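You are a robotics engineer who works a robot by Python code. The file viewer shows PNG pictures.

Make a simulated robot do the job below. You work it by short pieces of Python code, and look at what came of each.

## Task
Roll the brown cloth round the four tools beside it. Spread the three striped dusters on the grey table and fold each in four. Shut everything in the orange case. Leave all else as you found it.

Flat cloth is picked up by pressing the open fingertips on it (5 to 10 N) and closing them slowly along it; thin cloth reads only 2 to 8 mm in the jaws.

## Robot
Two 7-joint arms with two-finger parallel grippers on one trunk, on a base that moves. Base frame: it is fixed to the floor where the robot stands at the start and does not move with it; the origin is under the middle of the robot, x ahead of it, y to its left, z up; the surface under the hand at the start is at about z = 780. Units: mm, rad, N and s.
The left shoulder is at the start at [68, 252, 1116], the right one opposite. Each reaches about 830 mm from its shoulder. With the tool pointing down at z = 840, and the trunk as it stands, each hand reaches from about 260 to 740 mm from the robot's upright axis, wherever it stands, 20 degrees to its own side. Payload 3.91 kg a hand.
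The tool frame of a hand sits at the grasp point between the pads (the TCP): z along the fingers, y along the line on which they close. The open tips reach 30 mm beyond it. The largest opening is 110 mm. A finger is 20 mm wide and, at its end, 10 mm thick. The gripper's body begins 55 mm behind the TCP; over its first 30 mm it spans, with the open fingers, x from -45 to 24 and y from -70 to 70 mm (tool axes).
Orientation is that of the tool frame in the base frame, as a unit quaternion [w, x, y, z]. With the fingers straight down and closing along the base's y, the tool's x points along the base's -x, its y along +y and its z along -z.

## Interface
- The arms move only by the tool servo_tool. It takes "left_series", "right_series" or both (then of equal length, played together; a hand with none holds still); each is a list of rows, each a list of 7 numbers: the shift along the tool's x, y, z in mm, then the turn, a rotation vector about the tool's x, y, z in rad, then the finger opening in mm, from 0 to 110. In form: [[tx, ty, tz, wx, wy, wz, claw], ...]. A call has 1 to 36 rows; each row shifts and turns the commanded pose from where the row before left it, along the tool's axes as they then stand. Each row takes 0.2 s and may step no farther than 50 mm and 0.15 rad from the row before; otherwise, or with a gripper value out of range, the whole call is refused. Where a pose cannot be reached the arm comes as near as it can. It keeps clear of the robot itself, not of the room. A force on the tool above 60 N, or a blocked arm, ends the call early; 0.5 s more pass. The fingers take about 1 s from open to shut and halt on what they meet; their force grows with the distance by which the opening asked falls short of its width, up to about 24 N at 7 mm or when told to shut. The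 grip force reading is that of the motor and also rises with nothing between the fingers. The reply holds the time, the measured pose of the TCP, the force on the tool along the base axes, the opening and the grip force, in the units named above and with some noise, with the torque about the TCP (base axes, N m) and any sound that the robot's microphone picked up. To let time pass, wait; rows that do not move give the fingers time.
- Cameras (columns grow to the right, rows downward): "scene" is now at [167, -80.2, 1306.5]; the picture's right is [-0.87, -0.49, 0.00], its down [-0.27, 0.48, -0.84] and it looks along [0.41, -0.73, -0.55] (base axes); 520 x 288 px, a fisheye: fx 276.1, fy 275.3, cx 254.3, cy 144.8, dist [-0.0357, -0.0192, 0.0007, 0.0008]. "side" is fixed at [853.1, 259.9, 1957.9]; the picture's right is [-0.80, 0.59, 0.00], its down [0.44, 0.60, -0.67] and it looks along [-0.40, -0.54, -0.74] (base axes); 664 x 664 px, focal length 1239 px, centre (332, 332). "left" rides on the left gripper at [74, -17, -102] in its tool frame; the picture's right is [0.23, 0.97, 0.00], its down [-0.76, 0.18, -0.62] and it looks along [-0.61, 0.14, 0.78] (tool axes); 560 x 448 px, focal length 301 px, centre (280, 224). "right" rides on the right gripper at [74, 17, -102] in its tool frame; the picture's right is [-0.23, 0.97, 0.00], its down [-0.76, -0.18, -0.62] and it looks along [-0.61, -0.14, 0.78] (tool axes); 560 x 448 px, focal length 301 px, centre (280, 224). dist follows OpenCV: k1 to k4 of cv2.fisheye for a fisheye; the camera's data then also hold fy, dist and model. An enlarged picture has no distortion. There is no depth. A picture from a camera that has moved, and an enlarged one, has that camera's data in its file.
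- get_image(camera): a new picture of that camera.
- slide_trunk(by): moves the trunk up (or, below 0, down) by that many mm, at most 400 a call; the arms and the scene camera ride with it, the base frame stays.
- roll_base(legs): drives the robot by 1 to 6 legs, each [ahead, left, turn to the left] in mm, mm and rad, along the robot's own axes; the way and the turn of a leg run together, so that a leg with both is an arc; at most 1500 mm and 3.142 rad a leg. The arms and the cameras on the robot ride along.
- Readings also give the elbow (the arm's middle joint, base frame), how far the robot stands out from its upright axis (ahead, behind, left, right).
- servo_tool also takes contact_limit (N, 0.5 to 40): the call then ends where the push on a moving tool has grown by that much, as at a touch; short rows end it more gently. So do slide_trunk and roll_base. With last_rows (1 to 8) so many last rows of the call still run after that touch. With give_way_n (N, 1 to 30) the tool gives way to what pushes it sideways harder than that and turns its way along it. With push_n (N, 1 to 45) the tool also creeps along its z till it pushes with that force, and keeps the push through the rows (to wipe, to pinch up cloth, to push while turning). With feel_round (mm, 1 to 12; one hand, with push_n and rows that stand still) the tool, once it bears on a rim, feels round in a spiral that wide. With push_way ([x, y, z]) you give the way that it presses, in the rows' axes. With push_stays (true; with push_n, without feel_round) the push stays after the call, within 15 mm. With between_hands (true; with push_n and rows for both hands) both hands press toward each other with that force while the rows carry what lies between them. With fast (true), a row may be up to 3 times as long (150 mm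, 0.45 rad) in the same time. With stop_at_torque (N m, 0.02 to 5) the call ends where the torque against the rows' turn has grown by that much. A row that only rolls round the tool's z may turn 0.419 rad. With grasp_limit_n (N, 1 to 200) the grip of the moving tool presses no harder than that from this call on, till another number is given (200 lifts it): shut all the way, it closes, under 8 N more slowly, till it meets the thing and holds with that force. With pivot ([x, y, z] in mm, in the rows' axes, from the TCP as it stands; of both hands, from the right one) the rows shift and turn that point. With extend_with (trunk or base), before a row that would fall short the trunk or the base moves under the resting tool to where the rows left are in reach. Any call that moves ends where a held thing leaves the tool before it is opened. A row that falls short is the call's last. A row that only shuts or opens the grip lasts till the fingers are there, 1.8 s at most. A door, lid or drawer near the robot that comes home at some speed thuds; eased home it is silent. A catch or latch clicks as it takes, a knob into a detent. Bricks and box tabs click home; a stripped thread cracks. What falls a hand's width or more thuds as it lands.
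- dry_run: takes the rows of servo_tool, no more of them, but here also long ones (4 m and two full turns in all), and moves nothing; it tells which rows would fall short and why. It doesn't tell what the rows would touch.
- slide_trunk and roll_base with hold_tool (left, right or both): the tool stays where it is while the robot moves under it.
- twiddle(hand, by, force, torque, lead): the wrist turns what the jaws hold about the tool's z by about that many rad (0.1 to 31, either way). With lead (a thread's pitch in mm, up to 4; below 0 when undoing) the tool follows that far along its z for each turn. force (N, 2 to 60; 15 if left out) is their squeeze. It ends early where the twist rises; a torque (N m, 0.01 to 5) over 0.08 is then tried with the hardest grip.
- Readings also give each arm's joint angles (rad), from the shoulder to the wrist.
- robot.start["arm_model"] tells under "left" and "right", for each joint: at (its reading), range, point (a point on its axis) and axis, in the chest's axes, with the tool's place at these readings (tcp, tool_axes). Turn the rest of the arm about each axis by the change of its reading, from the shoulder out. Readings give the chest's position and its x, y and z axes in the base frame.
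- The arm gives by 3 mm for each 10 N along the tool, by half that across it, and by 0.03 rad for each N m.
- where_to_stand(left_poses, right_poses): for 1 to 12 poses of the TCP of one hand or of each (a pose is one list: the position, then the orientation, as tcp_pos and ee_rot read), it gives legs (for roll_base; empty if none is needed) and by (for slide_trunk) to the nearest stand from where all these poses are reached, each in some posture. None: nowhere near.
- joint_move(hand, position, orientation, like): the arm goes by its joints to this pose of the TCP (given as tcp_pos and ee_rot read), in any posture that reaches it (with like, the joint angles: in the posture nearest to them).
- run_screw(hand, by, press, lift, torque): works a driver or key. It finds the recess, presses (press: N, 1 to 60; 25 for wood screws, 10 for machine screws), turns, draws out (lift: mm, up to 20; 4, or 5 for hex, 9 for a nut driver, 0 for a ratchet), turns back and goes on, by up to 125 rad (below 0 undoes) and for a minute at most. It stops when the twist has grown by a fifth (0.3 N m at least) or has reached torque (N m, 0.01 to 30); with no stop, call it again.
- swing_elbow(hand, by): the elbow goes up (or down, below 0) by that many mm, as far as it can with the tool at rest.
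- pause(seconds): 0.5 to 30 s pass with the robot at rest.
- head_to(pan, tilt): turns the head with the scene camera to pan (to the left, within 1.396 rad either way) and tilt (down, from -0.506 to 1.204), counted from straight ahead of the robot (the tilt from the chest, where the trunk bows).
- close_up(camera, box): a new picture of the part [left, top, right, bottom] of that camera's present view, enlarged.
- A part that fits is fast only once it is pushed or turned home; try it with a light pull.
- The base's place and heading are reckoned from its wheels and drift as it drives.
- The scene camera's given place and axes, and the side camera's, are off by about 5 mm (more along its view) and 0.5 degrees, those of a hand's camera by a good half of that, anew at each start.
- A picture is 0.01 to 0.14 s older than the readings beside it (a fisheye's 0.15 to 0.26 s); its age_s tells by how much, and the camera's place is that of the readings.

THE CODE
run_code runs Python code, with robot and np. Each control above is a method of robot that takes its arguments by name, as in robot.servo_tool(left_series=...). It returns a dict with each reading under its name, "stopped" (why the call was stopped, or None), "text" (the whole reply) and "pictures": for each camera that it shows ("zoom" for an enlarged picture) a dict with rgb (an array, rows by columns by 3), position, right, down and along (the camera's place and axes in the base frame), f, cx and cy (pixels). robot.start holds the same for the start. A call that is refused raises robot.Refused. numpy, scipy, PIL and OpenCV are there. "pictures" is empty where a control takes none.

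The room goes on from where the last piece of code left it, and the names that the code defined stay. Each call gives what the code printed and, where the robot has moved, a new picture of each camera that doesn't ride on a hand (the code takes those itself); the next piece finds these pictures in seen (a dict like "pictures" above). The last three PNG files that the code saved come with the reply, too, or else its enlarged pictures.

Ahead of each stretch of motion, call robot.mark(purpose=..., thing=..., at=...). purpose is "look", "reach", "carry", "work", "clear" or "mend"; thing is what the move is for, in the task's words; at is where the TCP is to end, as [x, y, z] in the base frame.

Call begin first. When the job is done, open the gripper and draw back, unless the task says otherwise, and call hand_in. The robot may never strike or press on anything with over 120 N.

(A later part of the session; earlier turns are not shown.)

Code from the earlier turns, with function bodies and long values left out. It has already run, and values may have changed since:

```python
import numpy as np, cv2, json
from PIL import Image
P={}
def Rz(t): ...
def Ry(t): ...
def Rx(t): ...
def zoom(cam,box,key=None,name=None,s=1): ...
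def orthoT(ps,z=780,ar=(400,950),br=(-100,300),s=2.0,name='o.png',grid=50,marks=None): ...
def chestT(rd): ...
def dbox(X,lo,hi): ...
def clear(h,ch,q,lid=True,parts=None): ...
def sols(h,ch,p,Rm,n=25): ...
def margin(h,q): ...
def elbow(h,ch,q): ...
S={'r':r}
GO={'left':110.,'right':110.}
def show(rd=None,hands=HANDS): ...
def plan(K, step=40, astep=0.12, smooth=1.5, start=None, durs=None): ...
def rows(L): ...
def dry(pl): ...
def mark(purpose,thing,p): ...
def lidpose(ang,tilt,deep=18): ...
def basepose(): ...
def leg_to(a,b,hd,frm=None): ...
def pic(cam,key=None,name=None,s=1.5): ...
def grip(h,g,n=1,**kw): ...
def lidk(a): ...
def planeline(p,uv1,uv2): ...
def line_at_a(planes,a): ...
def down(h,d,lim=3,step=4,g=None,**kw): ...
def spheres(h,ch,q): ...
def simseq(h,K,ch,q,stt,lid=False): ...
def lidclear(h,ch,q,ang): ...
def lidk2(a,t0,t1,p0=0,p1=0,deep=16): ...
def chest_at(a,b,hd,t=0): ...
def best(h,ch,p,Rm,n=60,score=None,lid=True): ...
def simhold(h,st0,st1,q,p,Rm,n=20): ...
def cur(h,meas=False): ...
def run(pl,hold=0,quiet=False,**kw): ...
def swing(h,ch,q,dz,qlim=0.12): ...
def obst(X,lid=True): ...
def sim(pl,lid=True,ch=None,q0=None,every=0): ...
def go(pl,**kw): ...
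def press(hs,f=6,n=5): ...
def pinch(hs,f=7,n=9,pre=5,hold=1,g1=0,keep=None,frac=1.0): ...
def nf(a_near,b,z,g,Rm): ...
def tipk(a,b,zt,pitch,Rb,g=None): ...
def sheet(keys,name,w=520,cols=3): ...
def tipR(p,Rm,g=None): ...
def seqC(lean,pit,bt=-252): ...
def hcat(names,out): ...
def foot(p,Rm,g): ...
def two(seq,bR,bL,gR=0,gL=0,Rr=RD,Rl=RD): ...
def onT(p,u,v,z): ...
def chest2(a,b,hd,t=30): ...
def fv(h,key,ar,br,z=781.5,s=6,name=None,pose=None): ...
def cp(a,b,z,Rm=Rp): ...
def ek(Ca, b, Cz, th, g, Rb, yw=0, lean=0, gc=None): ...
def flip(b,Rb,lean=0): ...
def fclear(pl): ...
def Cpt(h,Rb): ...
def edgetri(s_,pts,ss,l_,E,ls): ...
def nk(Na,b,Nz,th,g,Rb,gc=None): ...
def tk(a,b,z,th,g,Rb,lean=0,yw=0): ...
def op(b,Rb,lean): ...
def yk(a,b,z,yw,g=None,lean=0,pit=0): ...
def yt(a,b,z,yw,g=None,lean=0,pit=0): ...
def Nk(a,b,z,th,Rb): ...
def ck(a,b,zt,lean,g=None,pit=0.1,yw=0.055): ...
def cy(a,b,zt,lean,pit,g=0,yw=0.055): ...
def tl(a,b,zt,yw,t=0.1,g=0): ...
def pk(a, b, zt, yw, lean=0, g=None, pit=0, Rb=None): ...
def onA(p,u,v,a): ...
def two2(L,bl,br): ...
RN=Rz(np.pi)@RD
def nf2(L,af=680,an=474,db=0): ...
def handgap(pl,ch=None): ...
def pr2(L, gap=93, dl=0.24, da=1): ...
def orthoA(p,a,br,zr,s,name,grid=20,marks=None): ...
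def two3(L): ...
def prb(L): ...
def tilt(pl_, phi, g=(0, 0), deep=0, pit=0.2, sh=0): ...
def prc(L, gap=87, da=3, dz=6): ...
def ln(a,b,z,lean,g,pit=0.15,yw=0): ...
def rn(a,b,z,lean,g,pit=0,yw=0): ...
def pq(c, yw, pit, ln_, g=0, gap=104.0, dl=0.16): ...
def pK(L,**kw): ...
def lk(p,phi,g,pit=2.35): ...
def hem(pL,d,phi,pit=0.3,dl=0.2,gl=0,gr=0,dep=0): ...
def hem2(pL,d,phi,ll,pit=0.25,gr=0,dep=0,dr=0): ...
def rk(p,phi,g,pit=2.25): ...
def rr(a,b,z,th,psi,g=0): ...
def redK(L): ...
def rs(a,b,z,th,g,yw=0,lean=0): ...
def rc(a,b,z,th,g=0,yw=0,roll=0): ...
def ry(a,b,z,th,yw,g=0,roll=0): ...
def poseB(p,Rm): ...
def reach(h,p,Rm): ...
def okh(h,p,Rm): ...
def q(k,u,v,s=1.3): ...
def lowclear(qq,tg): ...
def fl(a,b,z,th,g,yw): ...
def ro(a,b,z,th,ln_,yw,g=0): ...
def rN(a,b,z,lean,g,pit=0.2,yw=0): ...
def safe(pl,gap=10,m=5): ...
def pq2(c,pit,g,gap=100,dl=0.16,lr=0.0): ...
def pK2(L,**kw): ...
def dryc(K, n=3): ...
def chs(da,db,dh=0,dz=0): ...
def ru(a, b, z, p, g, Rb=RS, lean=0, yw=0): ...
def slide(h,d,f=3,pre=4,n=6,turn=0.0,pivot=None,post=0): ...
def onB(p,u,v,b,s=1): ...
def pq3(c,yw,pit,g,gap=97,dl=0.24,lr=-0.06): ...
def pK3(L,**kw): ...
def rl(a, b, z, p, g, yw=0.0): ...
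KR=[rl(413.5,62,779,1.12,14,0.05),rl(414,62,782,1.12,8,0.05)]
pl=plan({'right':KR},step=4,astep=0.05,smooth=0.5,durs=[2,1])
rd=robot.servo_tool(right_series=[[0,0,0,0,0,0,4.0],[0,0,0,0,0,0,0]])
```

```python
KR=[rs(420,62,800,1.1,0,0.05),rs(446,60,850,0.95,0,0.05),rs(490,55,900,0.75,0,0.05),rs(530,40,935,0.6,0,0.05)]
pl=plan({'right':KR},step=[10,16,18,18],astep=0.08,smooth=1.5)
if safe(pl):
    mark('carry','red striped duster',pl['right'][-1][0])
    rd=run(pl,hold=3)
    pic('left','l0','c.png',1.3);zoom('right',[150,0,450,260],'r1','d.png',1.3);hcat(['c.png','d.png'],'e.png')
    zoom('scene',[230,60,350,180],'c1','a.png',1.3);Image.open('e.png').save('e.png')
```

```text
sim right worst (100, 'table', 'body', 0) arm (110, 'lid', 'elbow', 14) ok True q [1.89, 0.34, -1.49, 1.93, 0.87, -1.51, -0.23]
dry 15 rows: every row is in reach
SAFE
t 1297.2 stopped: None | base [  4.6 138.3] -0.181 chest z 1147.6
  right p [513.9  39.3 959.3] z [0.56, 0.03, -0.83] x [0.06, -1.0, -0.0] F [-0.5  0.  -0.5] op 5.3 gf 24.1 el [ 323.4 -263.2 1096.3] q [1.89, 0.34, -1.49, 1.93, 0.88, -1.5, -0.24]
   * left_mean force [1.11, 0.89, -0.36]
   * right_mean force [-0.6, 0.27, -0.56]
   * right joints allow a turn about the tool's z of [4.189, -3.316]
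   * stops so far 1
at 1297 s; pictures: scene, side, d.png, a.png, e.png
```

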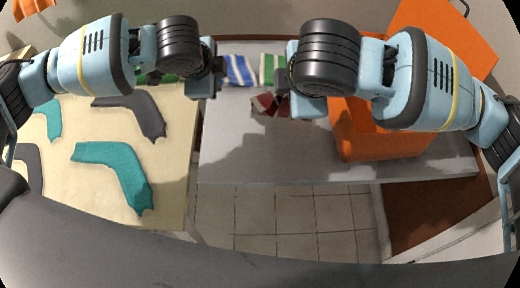

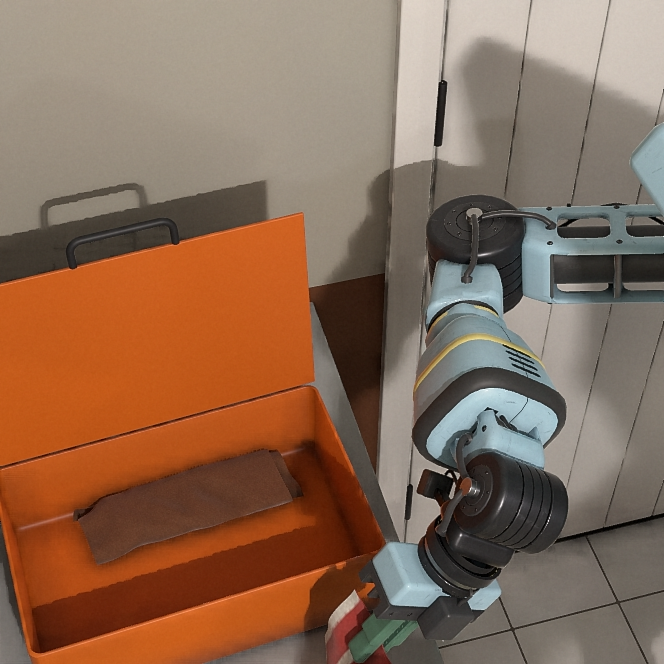

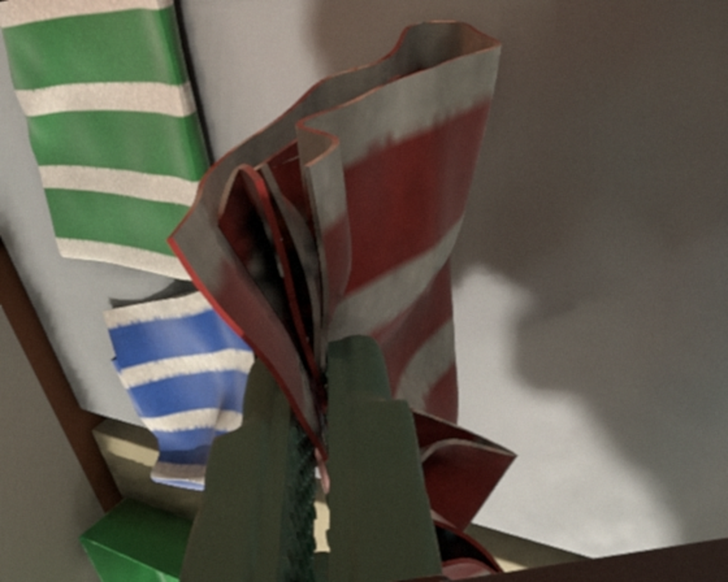

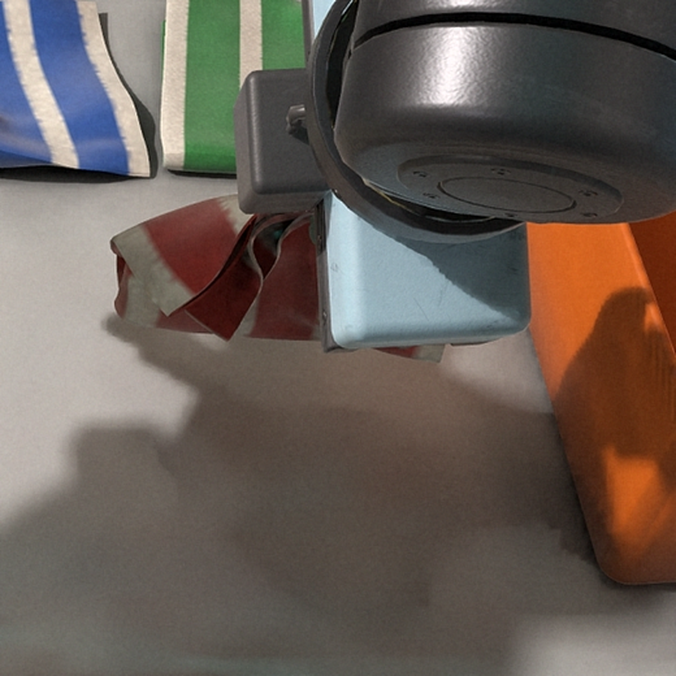

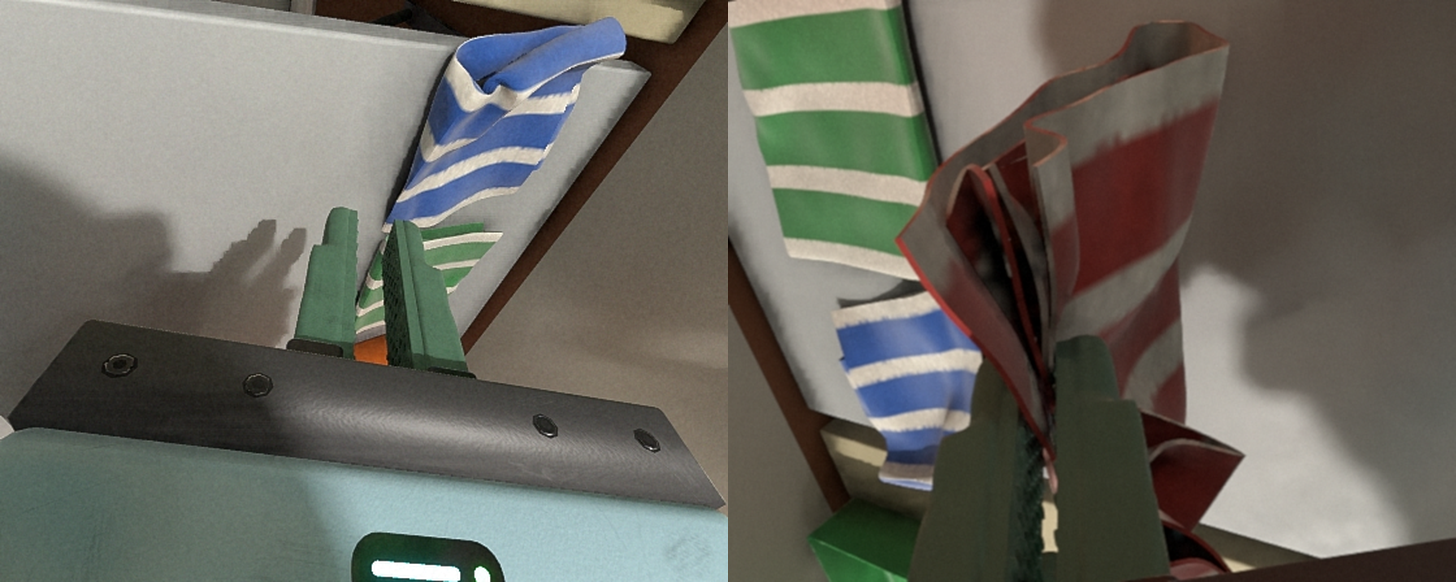

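```python
KR=[rs(570,5,1000,0.6,0,0.05),rs(640,-70,1022,0.65,0,0.06),rs(730,-143,1010,0.72,0,0.07),rs(775,-148,960,0.78,0,0.07),rs(785,-148,915,0.8,0,0.07)]
pl=plan({'right':KR},step=[24,26,26,20,14],astep=0.08,smooth=2)
if safe(pl):
    mark('carry','red striped duster',pl['right'][-1][0])
    rd=run(pl,hold=3)
    pic('right','r0','d.png',1.3)
    zoom('side',[0,400,264,664],'s1','b.png',1.3)
    zoom('scene',[300,10,420,130],'c1','a.png',1.3)
```

```text
sim right worst (45, 'lid', 'cam', 21) arm (60, 'lid', 'fore', 14) ok True q [1.84, 0.28, -1.37, 0.84, 1.04, -0.8, -1.15]
dry 21 rows: every row is in reach
SAFE
t 1302.1 stopped: None | base [  4.6 138.3] -0.181 chest z 1148.9
  right p [ 763.4 -150.1  937.6] z [0.72, 0.04, -0.7] x [0.07, -1.0, 0.01] F [-0.6  0.2 -0.5] op 5.3 gf 24.0 el [ 330.2 -241.4 1081. ] q [1.83, 0.27, -1.36, 0.84, 1.02, -0.8, -1.15]
   * left_mean force [0.88, 0.77, -0.15]
   * right_mean force [-0.56, 0.35, -0.59]
   * right joints allow a turn about the tool's z of [4.887, -1.92]
   * stops so far 1
at 1302 s; pictures: scene, side, d.png, b.png, a.png
```

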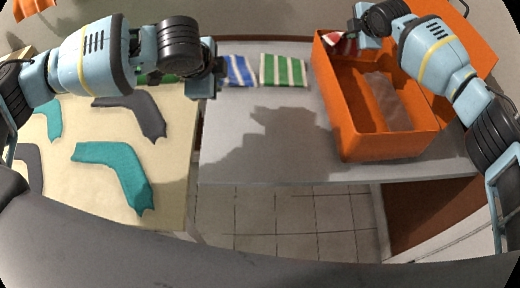

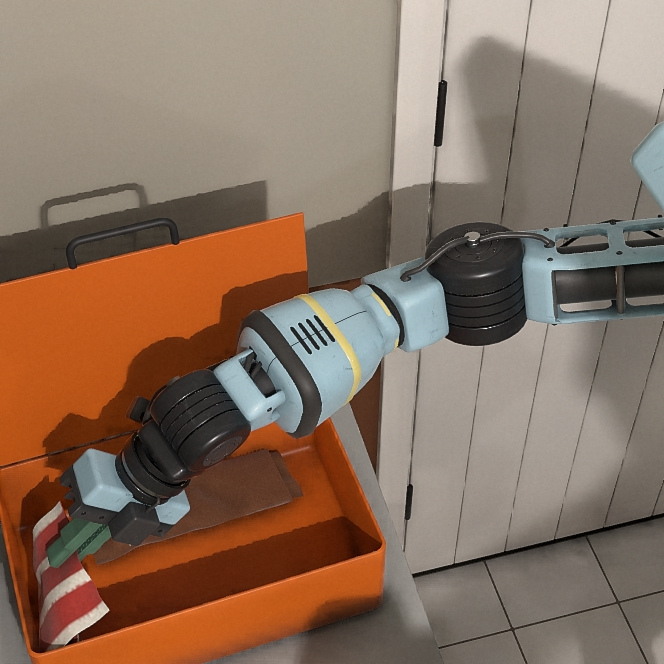

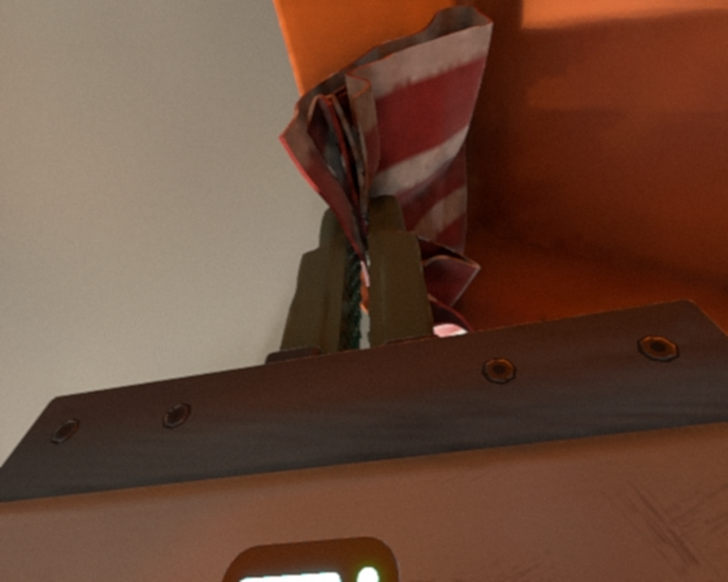

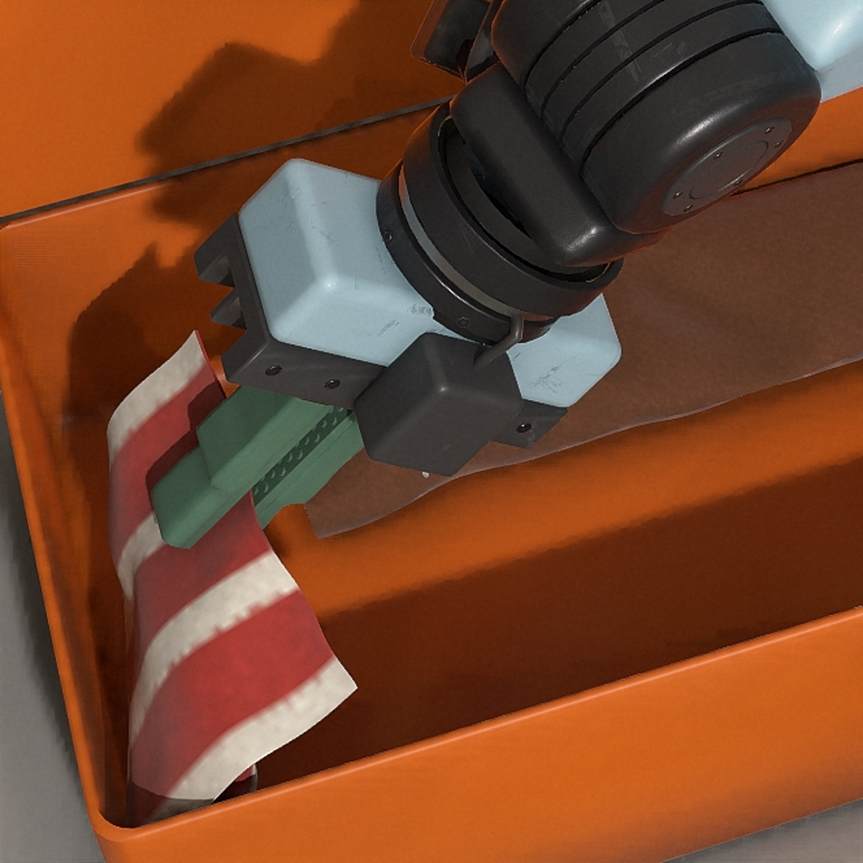

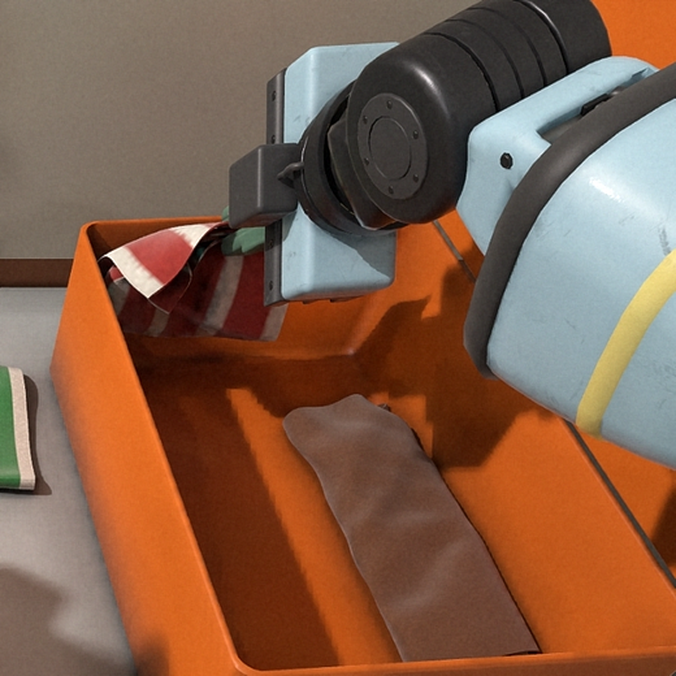

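```python
KR=[rs(778,-153,884,0.85,0,0.07),rs(760,-155,860,0.9,0,0.07),rs(735,-157,830,0.9,0,0.07),rs(719,-158,812,0.85,0,0.07)]
pl=plan({'right':KR},step=[12,12,12,10],astep=0.08,smooth=1.5)
if safe(pl):
    mark('carry','red striped duster',pl['right'][-1][0])
    rd=run(pl,hold=2)
    zoom('right',[130,30,450,290],'r1','d.png',1.5)
    zoom('side',[0,430,234,664],'s1','b.png',1.3)
    zoom('scene',[305,30,405,130],'c1','a.png',1.3)
```

```text
sim right worst (12, 'caseN', 'fore', 13) arm (12, 'caseN', 'fore', 13) ok True q [1.61, 0.48, -1.41, 1.19, 0.68, -0.69, -0.8]
dry 13 rows: every row is in reach
NOT SAFE
at 1302 s; pictures: scene, side
```

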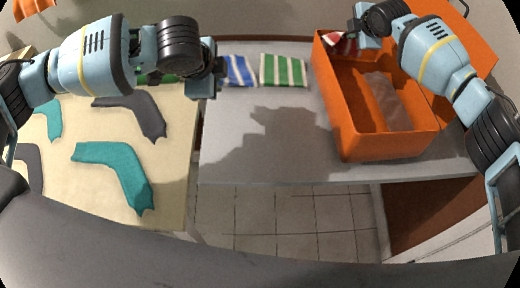

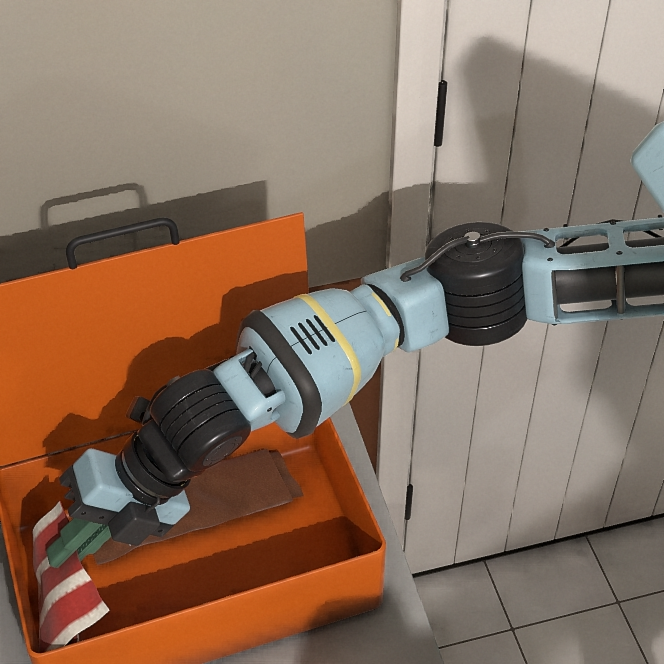

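```python
for pf in (0.75,0.68,0.6):
    KR=[rs(778,-153,884,0.85,0,0.07),rs(760,-155,860,0.88,0,0.07),rs(735,-157,830,0.82,0,0.07),rs(719,-158,812,pf+0.03,0,0.07),rs(716,-158,797,pf,0,0.07),rs(690,-159,800,pf-0.1,14,0.07)]
    pl=plan({'right':KR},step=[12,12,12,10,10,10],astep=0.08,smooth=1.5);print(pf);sim(pl)
```

```text
0.75
 sim right worst (16, 'caseN', 'fore', 13) arm (16, 'caseN', 'fore', 13) ok True q [1.66, 0.48, -1.44, 1.21, 0.9, -0.86, -0.93]
0.68
 sim right worst (24, 'caseN', 'fore', 14) arm (24, 'caseN', 'fore', 14) ok True q [1.68, 0.45, -1.44, 1.15, 0.99, -0.91, -1.0]
0.6
 sim right worst (28, 'lid', 'cam', 10) arm (33, 'caseN', 'fore', 10) ok True q [1.71, 0.41, -1.44, 1.07, 1.08, -0.98, -1.08]
at 1302 s; pictures: none, as the robot has not moved
```

```python
KR=[rs(778,-153,884,0.85,0,0.07),rs(760,-155,860,0.87,0,0.07),rs(736,-156,831,0.8,0,0.07),rs(721,-157,813,0.72,0,0.07)]
pl=plan({'right':KR},step=[12,12,12,10],astep=0.08,smooth=1.5)
if safe(pl):
    mark('carry','red striped duster',pl['right'][-1][0])
    rd=run(pl,hold=2)
    zoom('right',[130,30,450,290],'r1','d.png',1.5)
    zoom('side',[0,430,234,664],'s1','b.png',1.3)
    zoom('scene',[305,30,405,130],'c1','a.png',1.3)
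```

```text
sim right worst (28, 'lid', 'cam', 13) arm (30, 'caseN', 'fore', 12) ok True q [1.67, 0.42, -1.42, 1.1, 0.89, -0.78, -0.96]
dry 13 rows: every row is in reach
SAFE
t 1305.2 stopped: None | base [  4.6 138.3] -0.181 chest z 1148.5
  right p [ 700.6 -158.2  835.7] z [0.66, 0.05, -0.75] x [0.07, -1.0, -0.01] F [-0.7  0.1 -0.3] op 5.3 gf 23.9 el [ 295.6 -285.7 1032.9] q [1.68, 0.43, -1.43, 1.11, 0.89, -0.78, -0.95]
   * left_mean force [1.16, 0.78, 0.04]
   * right_mean force [-0.55, 0.37, -0.47]
   * right joints allow a turn about the tool's z of [4.887, -2.443]
   * stops so far 1
at 1305 s; pictures: scene, side, d.png, b.png, a.png
```

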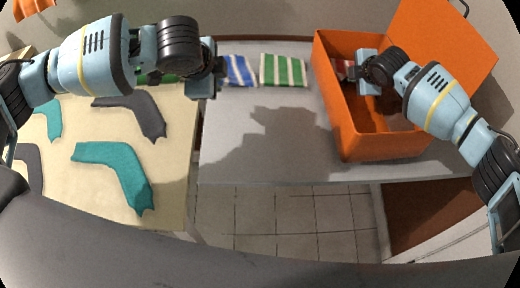

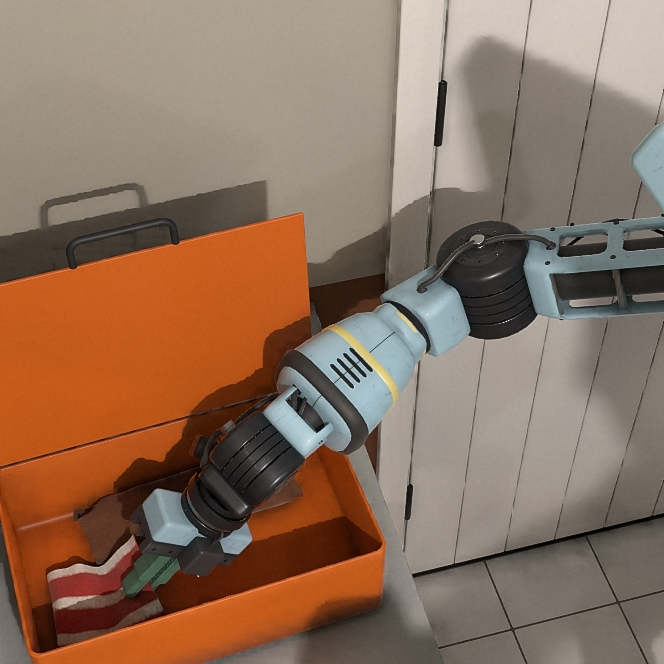

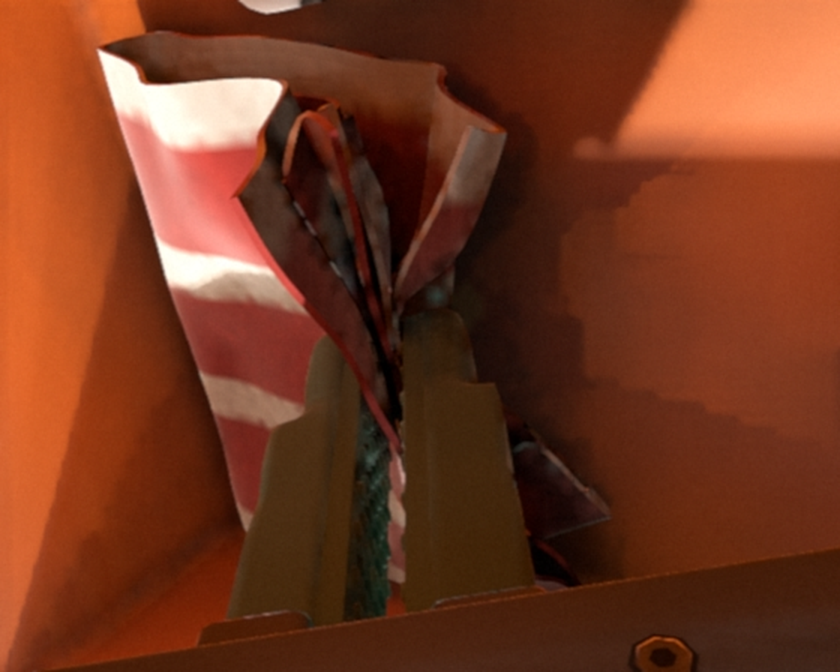

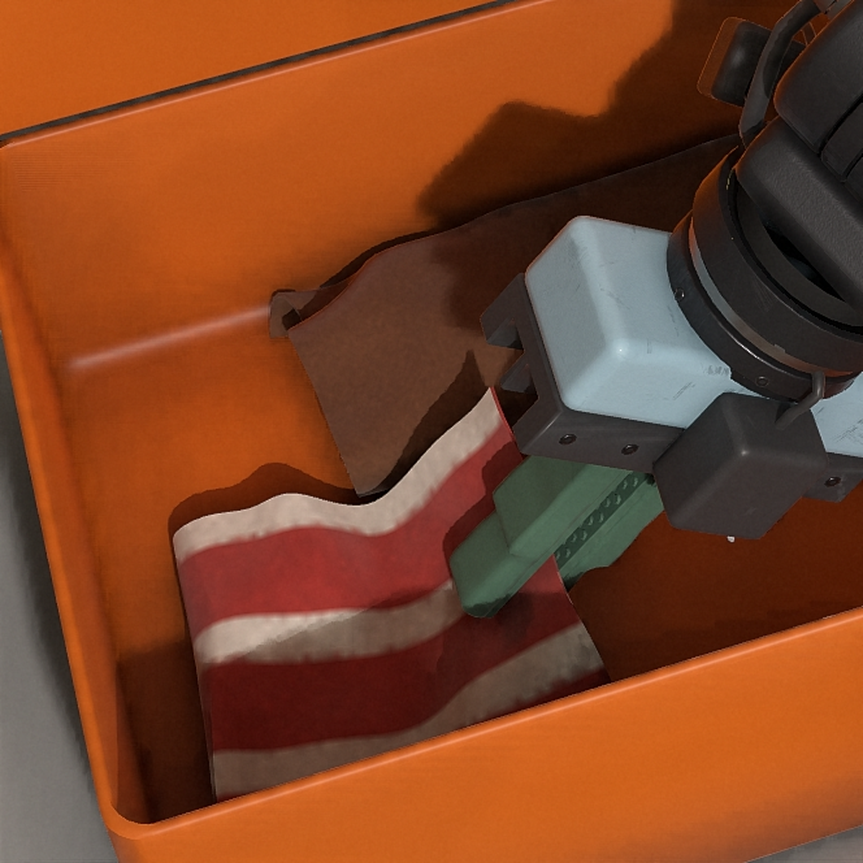

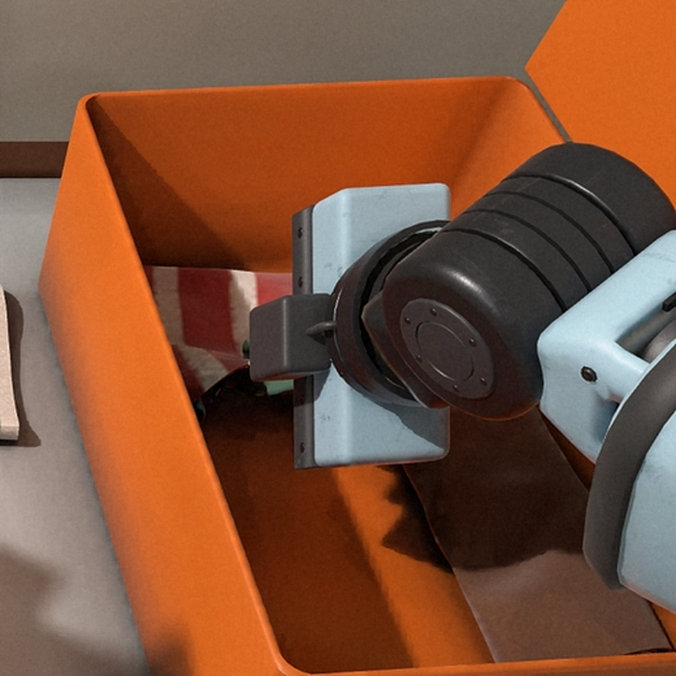

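```python
KR=[rs(720,-157,797,0.7,0,0.07),rs(720,-157,799,0.68,15,0.07),rs(703,-158,799,0.62,17,0.07),rs(686,-159,803,0.56,20,0.07),rs(672,-158,850,0.52,24,0.07),rs(655,-150,930,0.5,24,0.06)]
pl=plan({'right':KR},step=[8,5,6,7,16,24],astep=0.08,smooth=1.0,durs=[0,3,0,0,0,0])
if safe(pl):
    mark('clear','red striped duster',pl['right'][-1][0])
    rd=run(pl,hold=1)
    pic('right','r0','d.png',1.5)
    zoom('side',[0,430,234,664],'s1','b.png',1.3)
    zoom('scene',[305,30,405,130],'c1','a.png',1.3)
```

```text
sim right worst (20, 'caseN', 'fore', 3) arm (20, 'caseN', 'fore', 3) ok True q [1.89, 0.54, -1.39, 1.41, 1.14, -1.25, -0.93]
dry 18 rows: every row is in reach
SAFE
t 1309.3 stopped: None | base [  4.6 138.3] -0.181 chest z 1148.9
  right p [ 641.1 -151.4  956.4] z [0.48, 0.03, -0.88] x [0.06, -1.0, 0.01] F [-0.5  0.1 -0.5] op 23.0 gf 0.0 el [ 289.4 -320.1 1100.1] q [1.88, 0.54, -1.38, 1.4, 1.13, -1.25, -0.94]
   * right joints allow a turn about the tool's z of [4.887, -2.094]
   * stops so far 1
at 1309 s; pictures: scene, side, d.png, b.png, a.png
```

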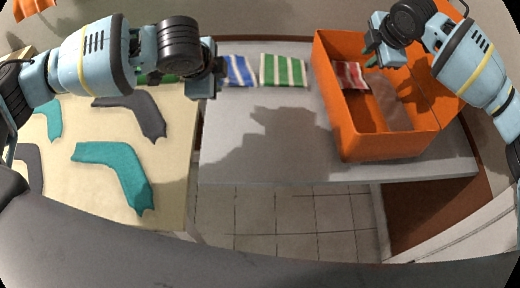

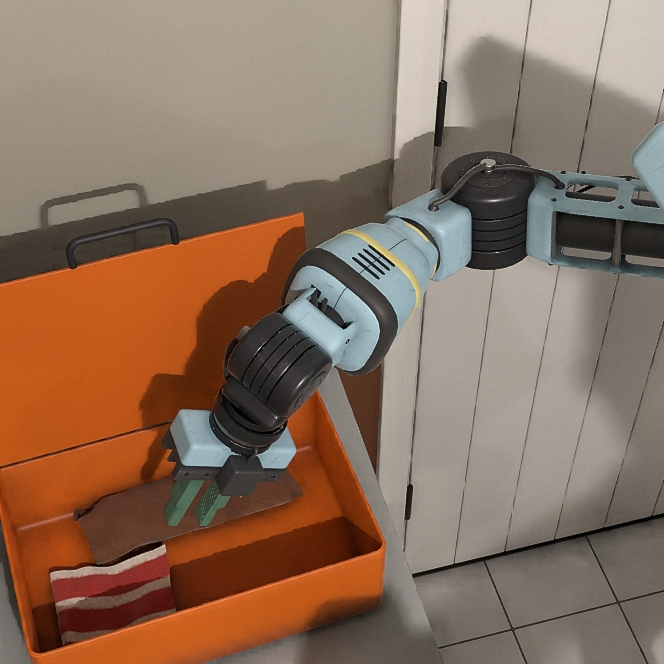

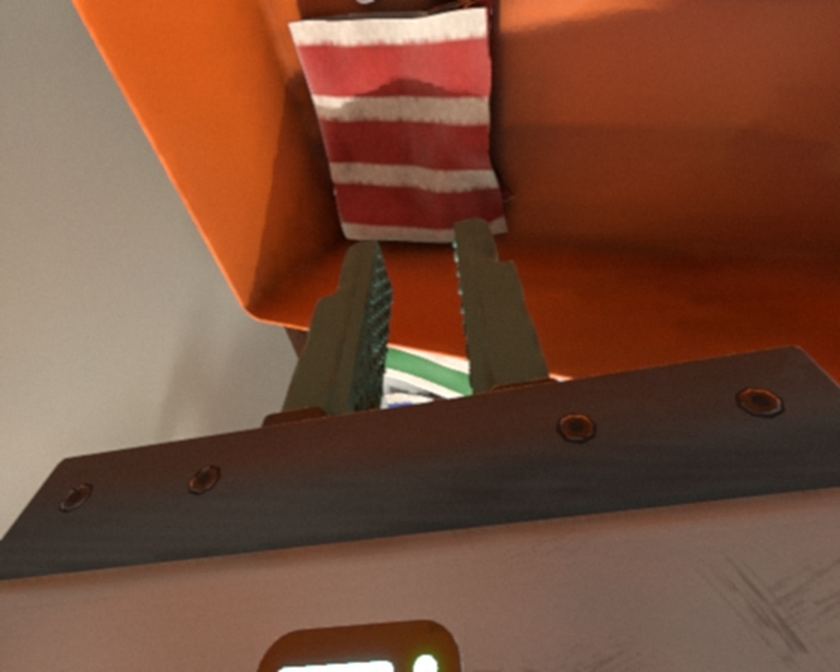

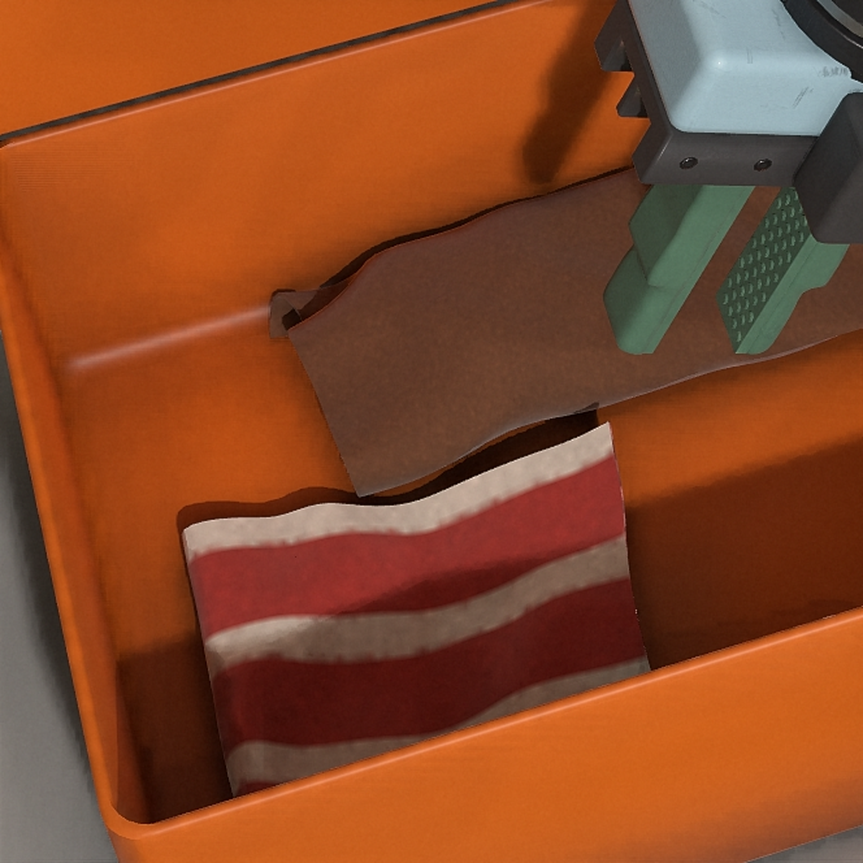

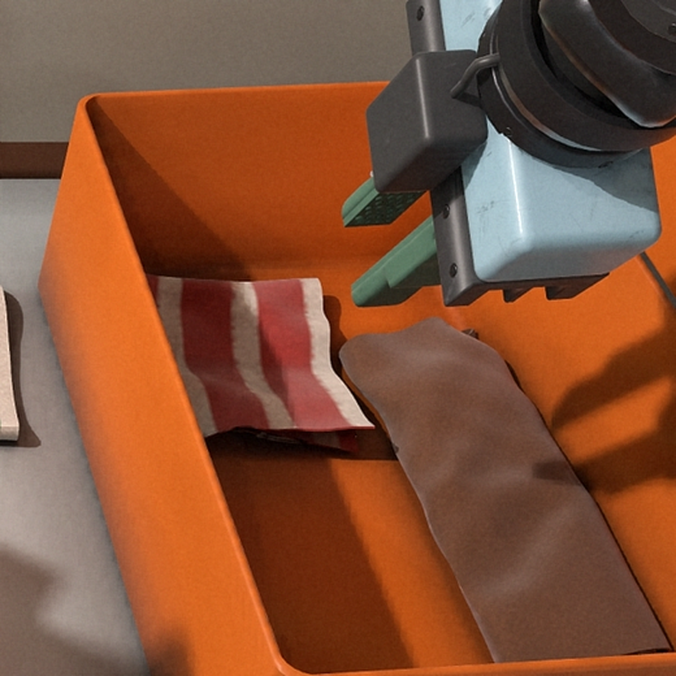

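```python
zoom('right',[185,0,355,170],'r1','d.png',1.6)
zoom('scene',[335,75,375,105],'c1','a.png',1.6)
zoom('right',[215,0,275,30],'r2','c.png',1.2)
```

```text
at 1309 s; pictures: d.png, a.png, c.png
```

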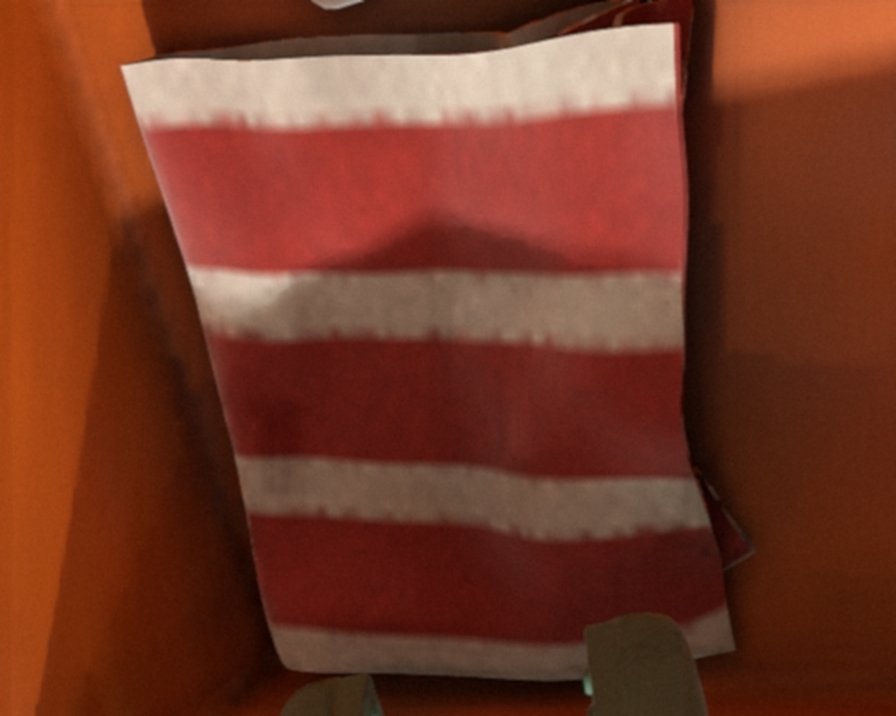

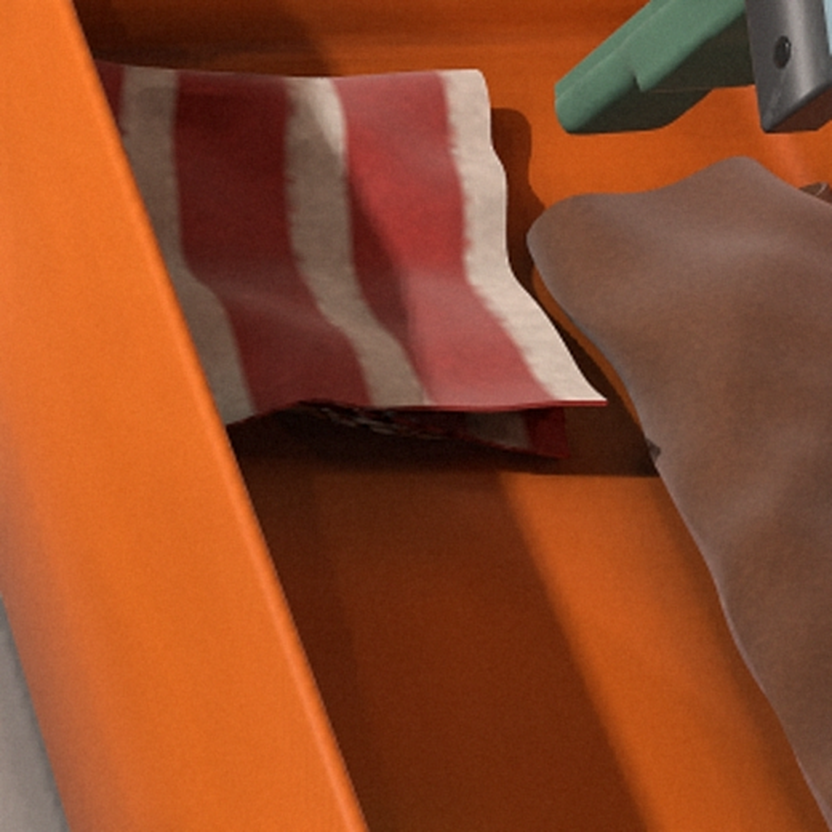

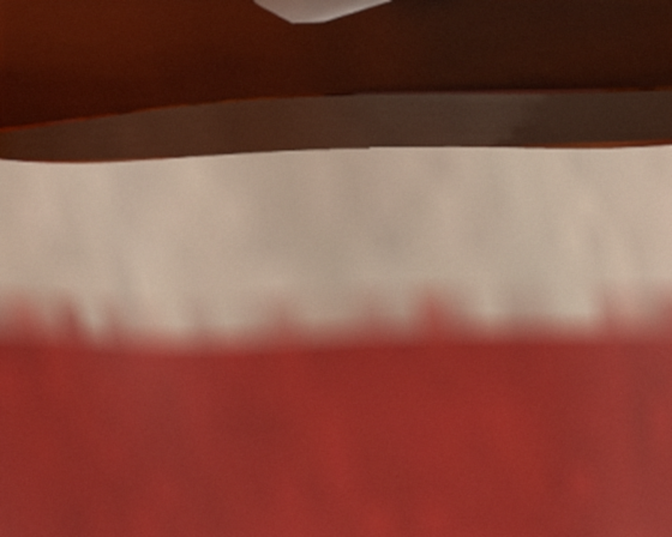

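```python
def lt(a,b,z,p,yw,g): return tipR((a,b,z),Ry(-p)@Rz(yw)@RN,g)
KL=[tipR((680,110,880),Ry(-0.6)@Rx(-0.05)@Rz(0.75)@RN,40),lt(735,38,850,0.7,0,62)]
KR=[rs(600,-140,975,0.5,40,0.05),rs(520,-125,975,0.55,50,0.03)]
pl=plan({'left':KL,'right':KR},step=26,astep=0.12,smooth=1.5)
if safe(pl,gap=25):
    mark('reach','green striped duster',pl['left'][-1][0])
    rd=run(pl,hold=1)
    pic('left','l0','c.png',1.5)
    orthoT(P['l0'],788,(670,880),(-70,250),3,'b.png',10)
```

```text
sim left worst (45, 'caseL', 'body', 15) arm (115, 'caseL', 'wrist', 15) ok True q [1.98, 0.0, -1.94, 0.95, 1.01, -1.02, -1.7]
 sim right worst (53, 'lid', 'fore', 0) arm (53, 'lid', 'fore', 0) ok True q [1.9, 0.79, -1.34, 2.06, 1.08, -1.45, -0.54]
 hand gap (111, 15, 'wrist', 'body')
dry 15 rows: every row is in reach
SAFE
t 1313.0 stopped: None | base [  4.6 138.3] -0.181 chest z 1149.2
  left p [715.9  37.2 872. ] z [0.64, 0.0, -0.77] x [0.77, -0.0, 0.64] F [ 0.4  0.8 -0.2] op 60.5 gf 0.1 el [ 436.1  285.4 1109.1] q [1.97, 0.0, -1.92, 0.94, 1.0, -1.04, -1.73]
  right p [ 505.1 -124.9 1001.6] z [0.52, 0.01, -0.86] x [0.03, -1.0, 0.0] F [-0.7  0.1 -0.5] op 49.9 gf 0.0 el [ 236.  -378.9 1115.2] q [1.91, 0.78, -1.34, 2.05, 1.09, -1.45, -0.54]
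   * left joints allow a turn about the tool's z of [1.396, -5.411]
   * right joints allow a turn about the tool's z of [4.014, -2.618]
   * stops so far 1
at 1313 s; pictures: scene, side, c.png, b.png
```

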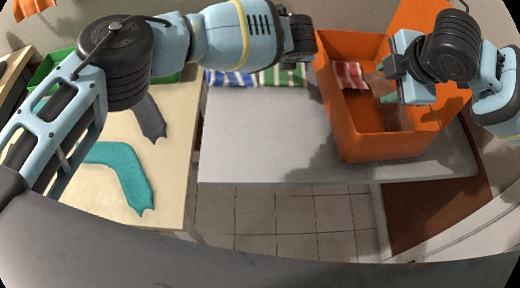

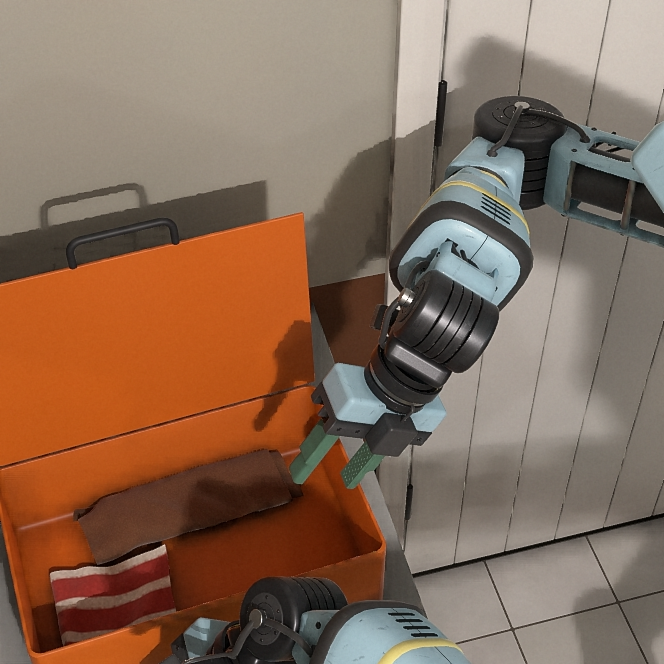

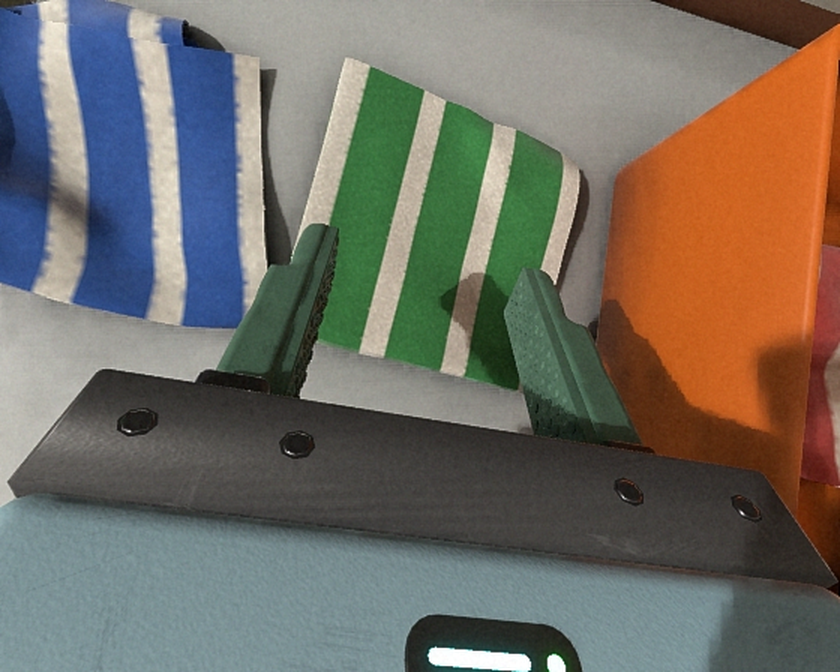

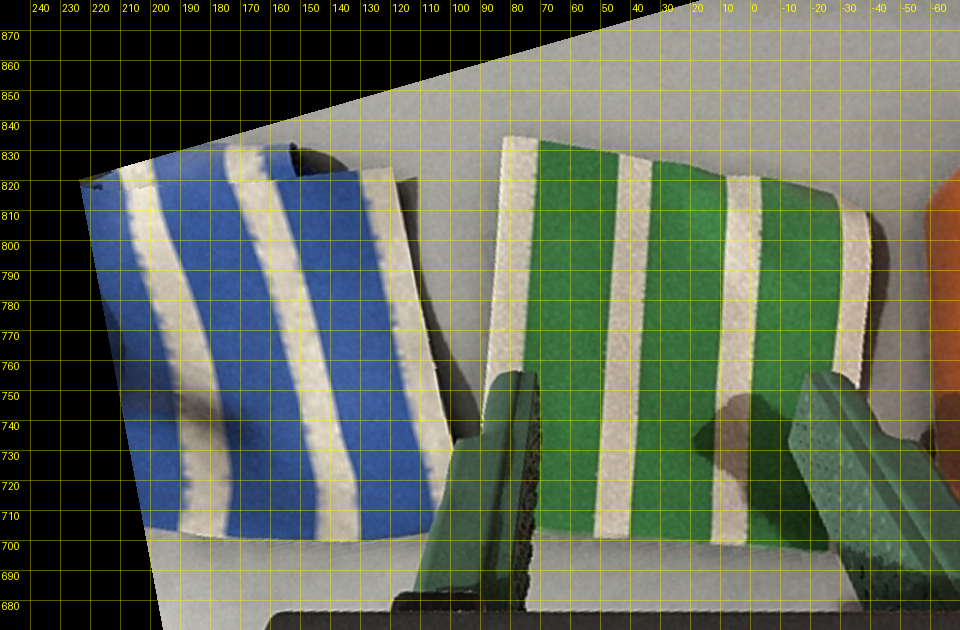

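```python
def zc(p,z0=783): return z0+10*np.sin(p)
pl0=plan({'left':[lt(742,31,812,0.7,0,62),lt(742,31,zc(0.7)+1,0.7,0,62)]},step=[16,9],smooth=1)
KL=[lt(680,33,zc(0.5),0.5,0,62),lt(600,40,zc(0.2),0.2,0,62),lt(565,66,zc(0),0.0,0.35,62)]
plx=plan({'left':[pl0['left'][-1]]+KL+[lt(555,68,783,0,1.6,62),lt(540,68,783,0,np.pi+0.08,62),lt(485,65,783,0,np.pi+0.08,62)]},step=22,astep=0.14)
plx['right']=[cur('right')]*len(plx['left'])
sim({'left':plx['left']},every=5);handgap(plx);dry({'left':plx['left']})
```

```text
left 0 True [715.9  37.2 872. ] el [ 435.7  285.3 1108.9] [1.97, -0.0, -1.92, 0.94, 1.0, -1.04, -1.72] (43, 'caseL', 'body')
    left 5 True [688.7  32.2 813.8] el [ 428.8  277.1 1078.2] [1.87, -0.03, -1.91, 0.89, 1.05, -1.02, -1.76] (36, 'caseL', 'body')
    left 10 True [587.3  46.2 814.1] el [ 439.6  317.7 1084.3] [1.88, 0.1, -1.78, 1.16, 1.37, -1.27, -1.75] (56, 'caseL', 'body')
    left 15 True [561.9  66.6 813. ] el [ 441.3  341.2 1076.2] [1.85, 0.17, -1.72, 1.22, 1.46, -1.34, -1.14] (75, 'caseL', 'body')
    left 20 True [556.3  67.7 813. ] el [ 441.   345.5 1072.8] [1.84, 0.18, -1.7, 1.25, 1.44, -1.35, -0.43] (87, 'table', 'body')
    left 25 True [550.  68. 813.] el [ 440.3  349.1 1068.3] [1.82, 0.19, -1.68, 1.28, 1.41, -1.37, 0.29] (87, 'table', 'body')
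    left 30 True [543.5  68.  813. ] el [ 439.2  352.4 1062.6] [1.8, 0.2, -1.65, 1.31, 1.38, -1.39, 1.01] (76, 'caseL', 'body')
    left 35 True [492.8  65.4 813. ] el [ 438.   364.7 1055.6] [1.78, 0.24, -1.65, 1.52, 1.33, -1.42, 1.57] (82, 'caseL', 'body')
    left 36 True [485.  65. 813.] el [ 437.9  365.7 1055. ] [1.78, 0.24, -1.65, 1.54, 1.33, -1.42, 1.59] (82, 'caseL', 'body')
 sim left worst (34, 'caseL', 'body', 3) arm (74, 'caseL', 'wrist', 4) ok True q [1.78, 0.24, -1.65, 1.54, 1.33, -1.42, 1.59]
 hand gap (101, 36, 'wrist', 'body')
dry 36 rows: every row is in reach
at 1313 s; pictures: scene, side
```

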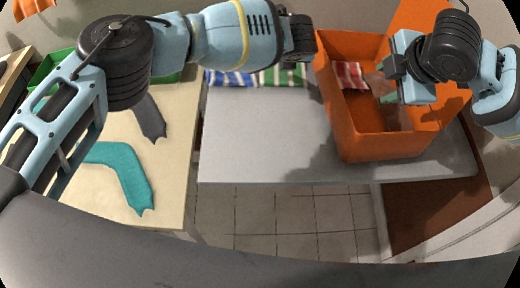

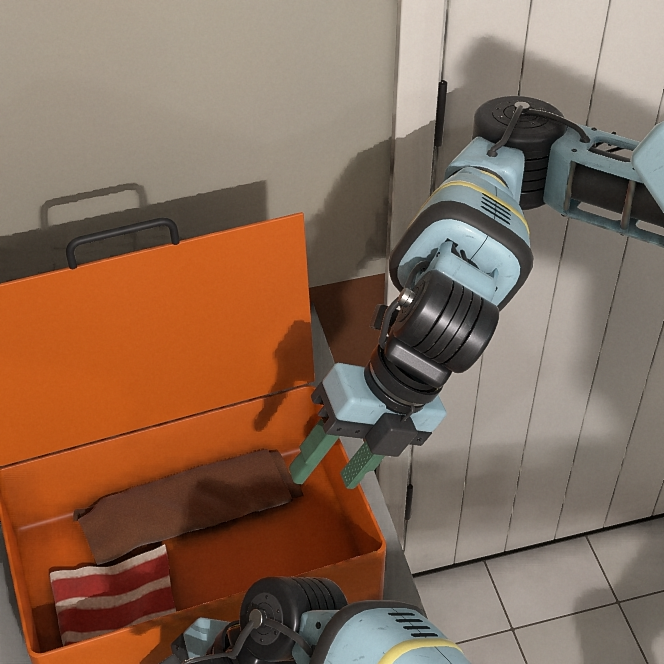

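```python
def pushpath(h,K,f=3.5,pre=4,step=14,astep=0.1,smooth=1.5,way=None):
    pl=plan({h:K},step=step,astep=astep,smooth=smooth);L=pl[h];pl={h:[L[0]]*pre+L}
    kw={} if way is None else {'push_way':list(map(float,L[0][1].T@np.array(way,float)))}
    assert len(pl[h])<=37,len(pl[h])
    return run(pl,push_n=f,**kw)
mark('work','green striped duster',(565,66,813))
rd=run(pl0,quiet=True)
KL=[lt(680,33,zc(0.5)+1,0.5,0,62),lt(600,42,zc(0.2)+1,0.2,0,62),lt(572,62,zc(0)+1,0.0,0.15,62)]
rd=pushpath('left',KL,f=4,pre=5,step=14,astep=0.07)
pic('left','l0','c.png',1.5)
zoom('scene',[200,60,340,200],'c1','a.png',1.4)
```

```text
t 1318.8 stopped: None | base [  4.6 138.3] -0.181 chest z 1149.2
  left p [583.1  60.3 810.3] z [0.0, 0.0, -1.0] x [0.99, 0.15, 0.0] F [ 0.7 -0.6  4.9] op 60.5 gf 0.5 el [ 436.4  324.  1064.9] q [1.81, 0.12, -1.66, 1.08, 1.43, -1.37, -1.82]
   * left joints allow a turn about the tool's z of [1.047, -4.887]
   * stops so far 1
at 1319 s; pictures: scene, side, c.png, a.png
```

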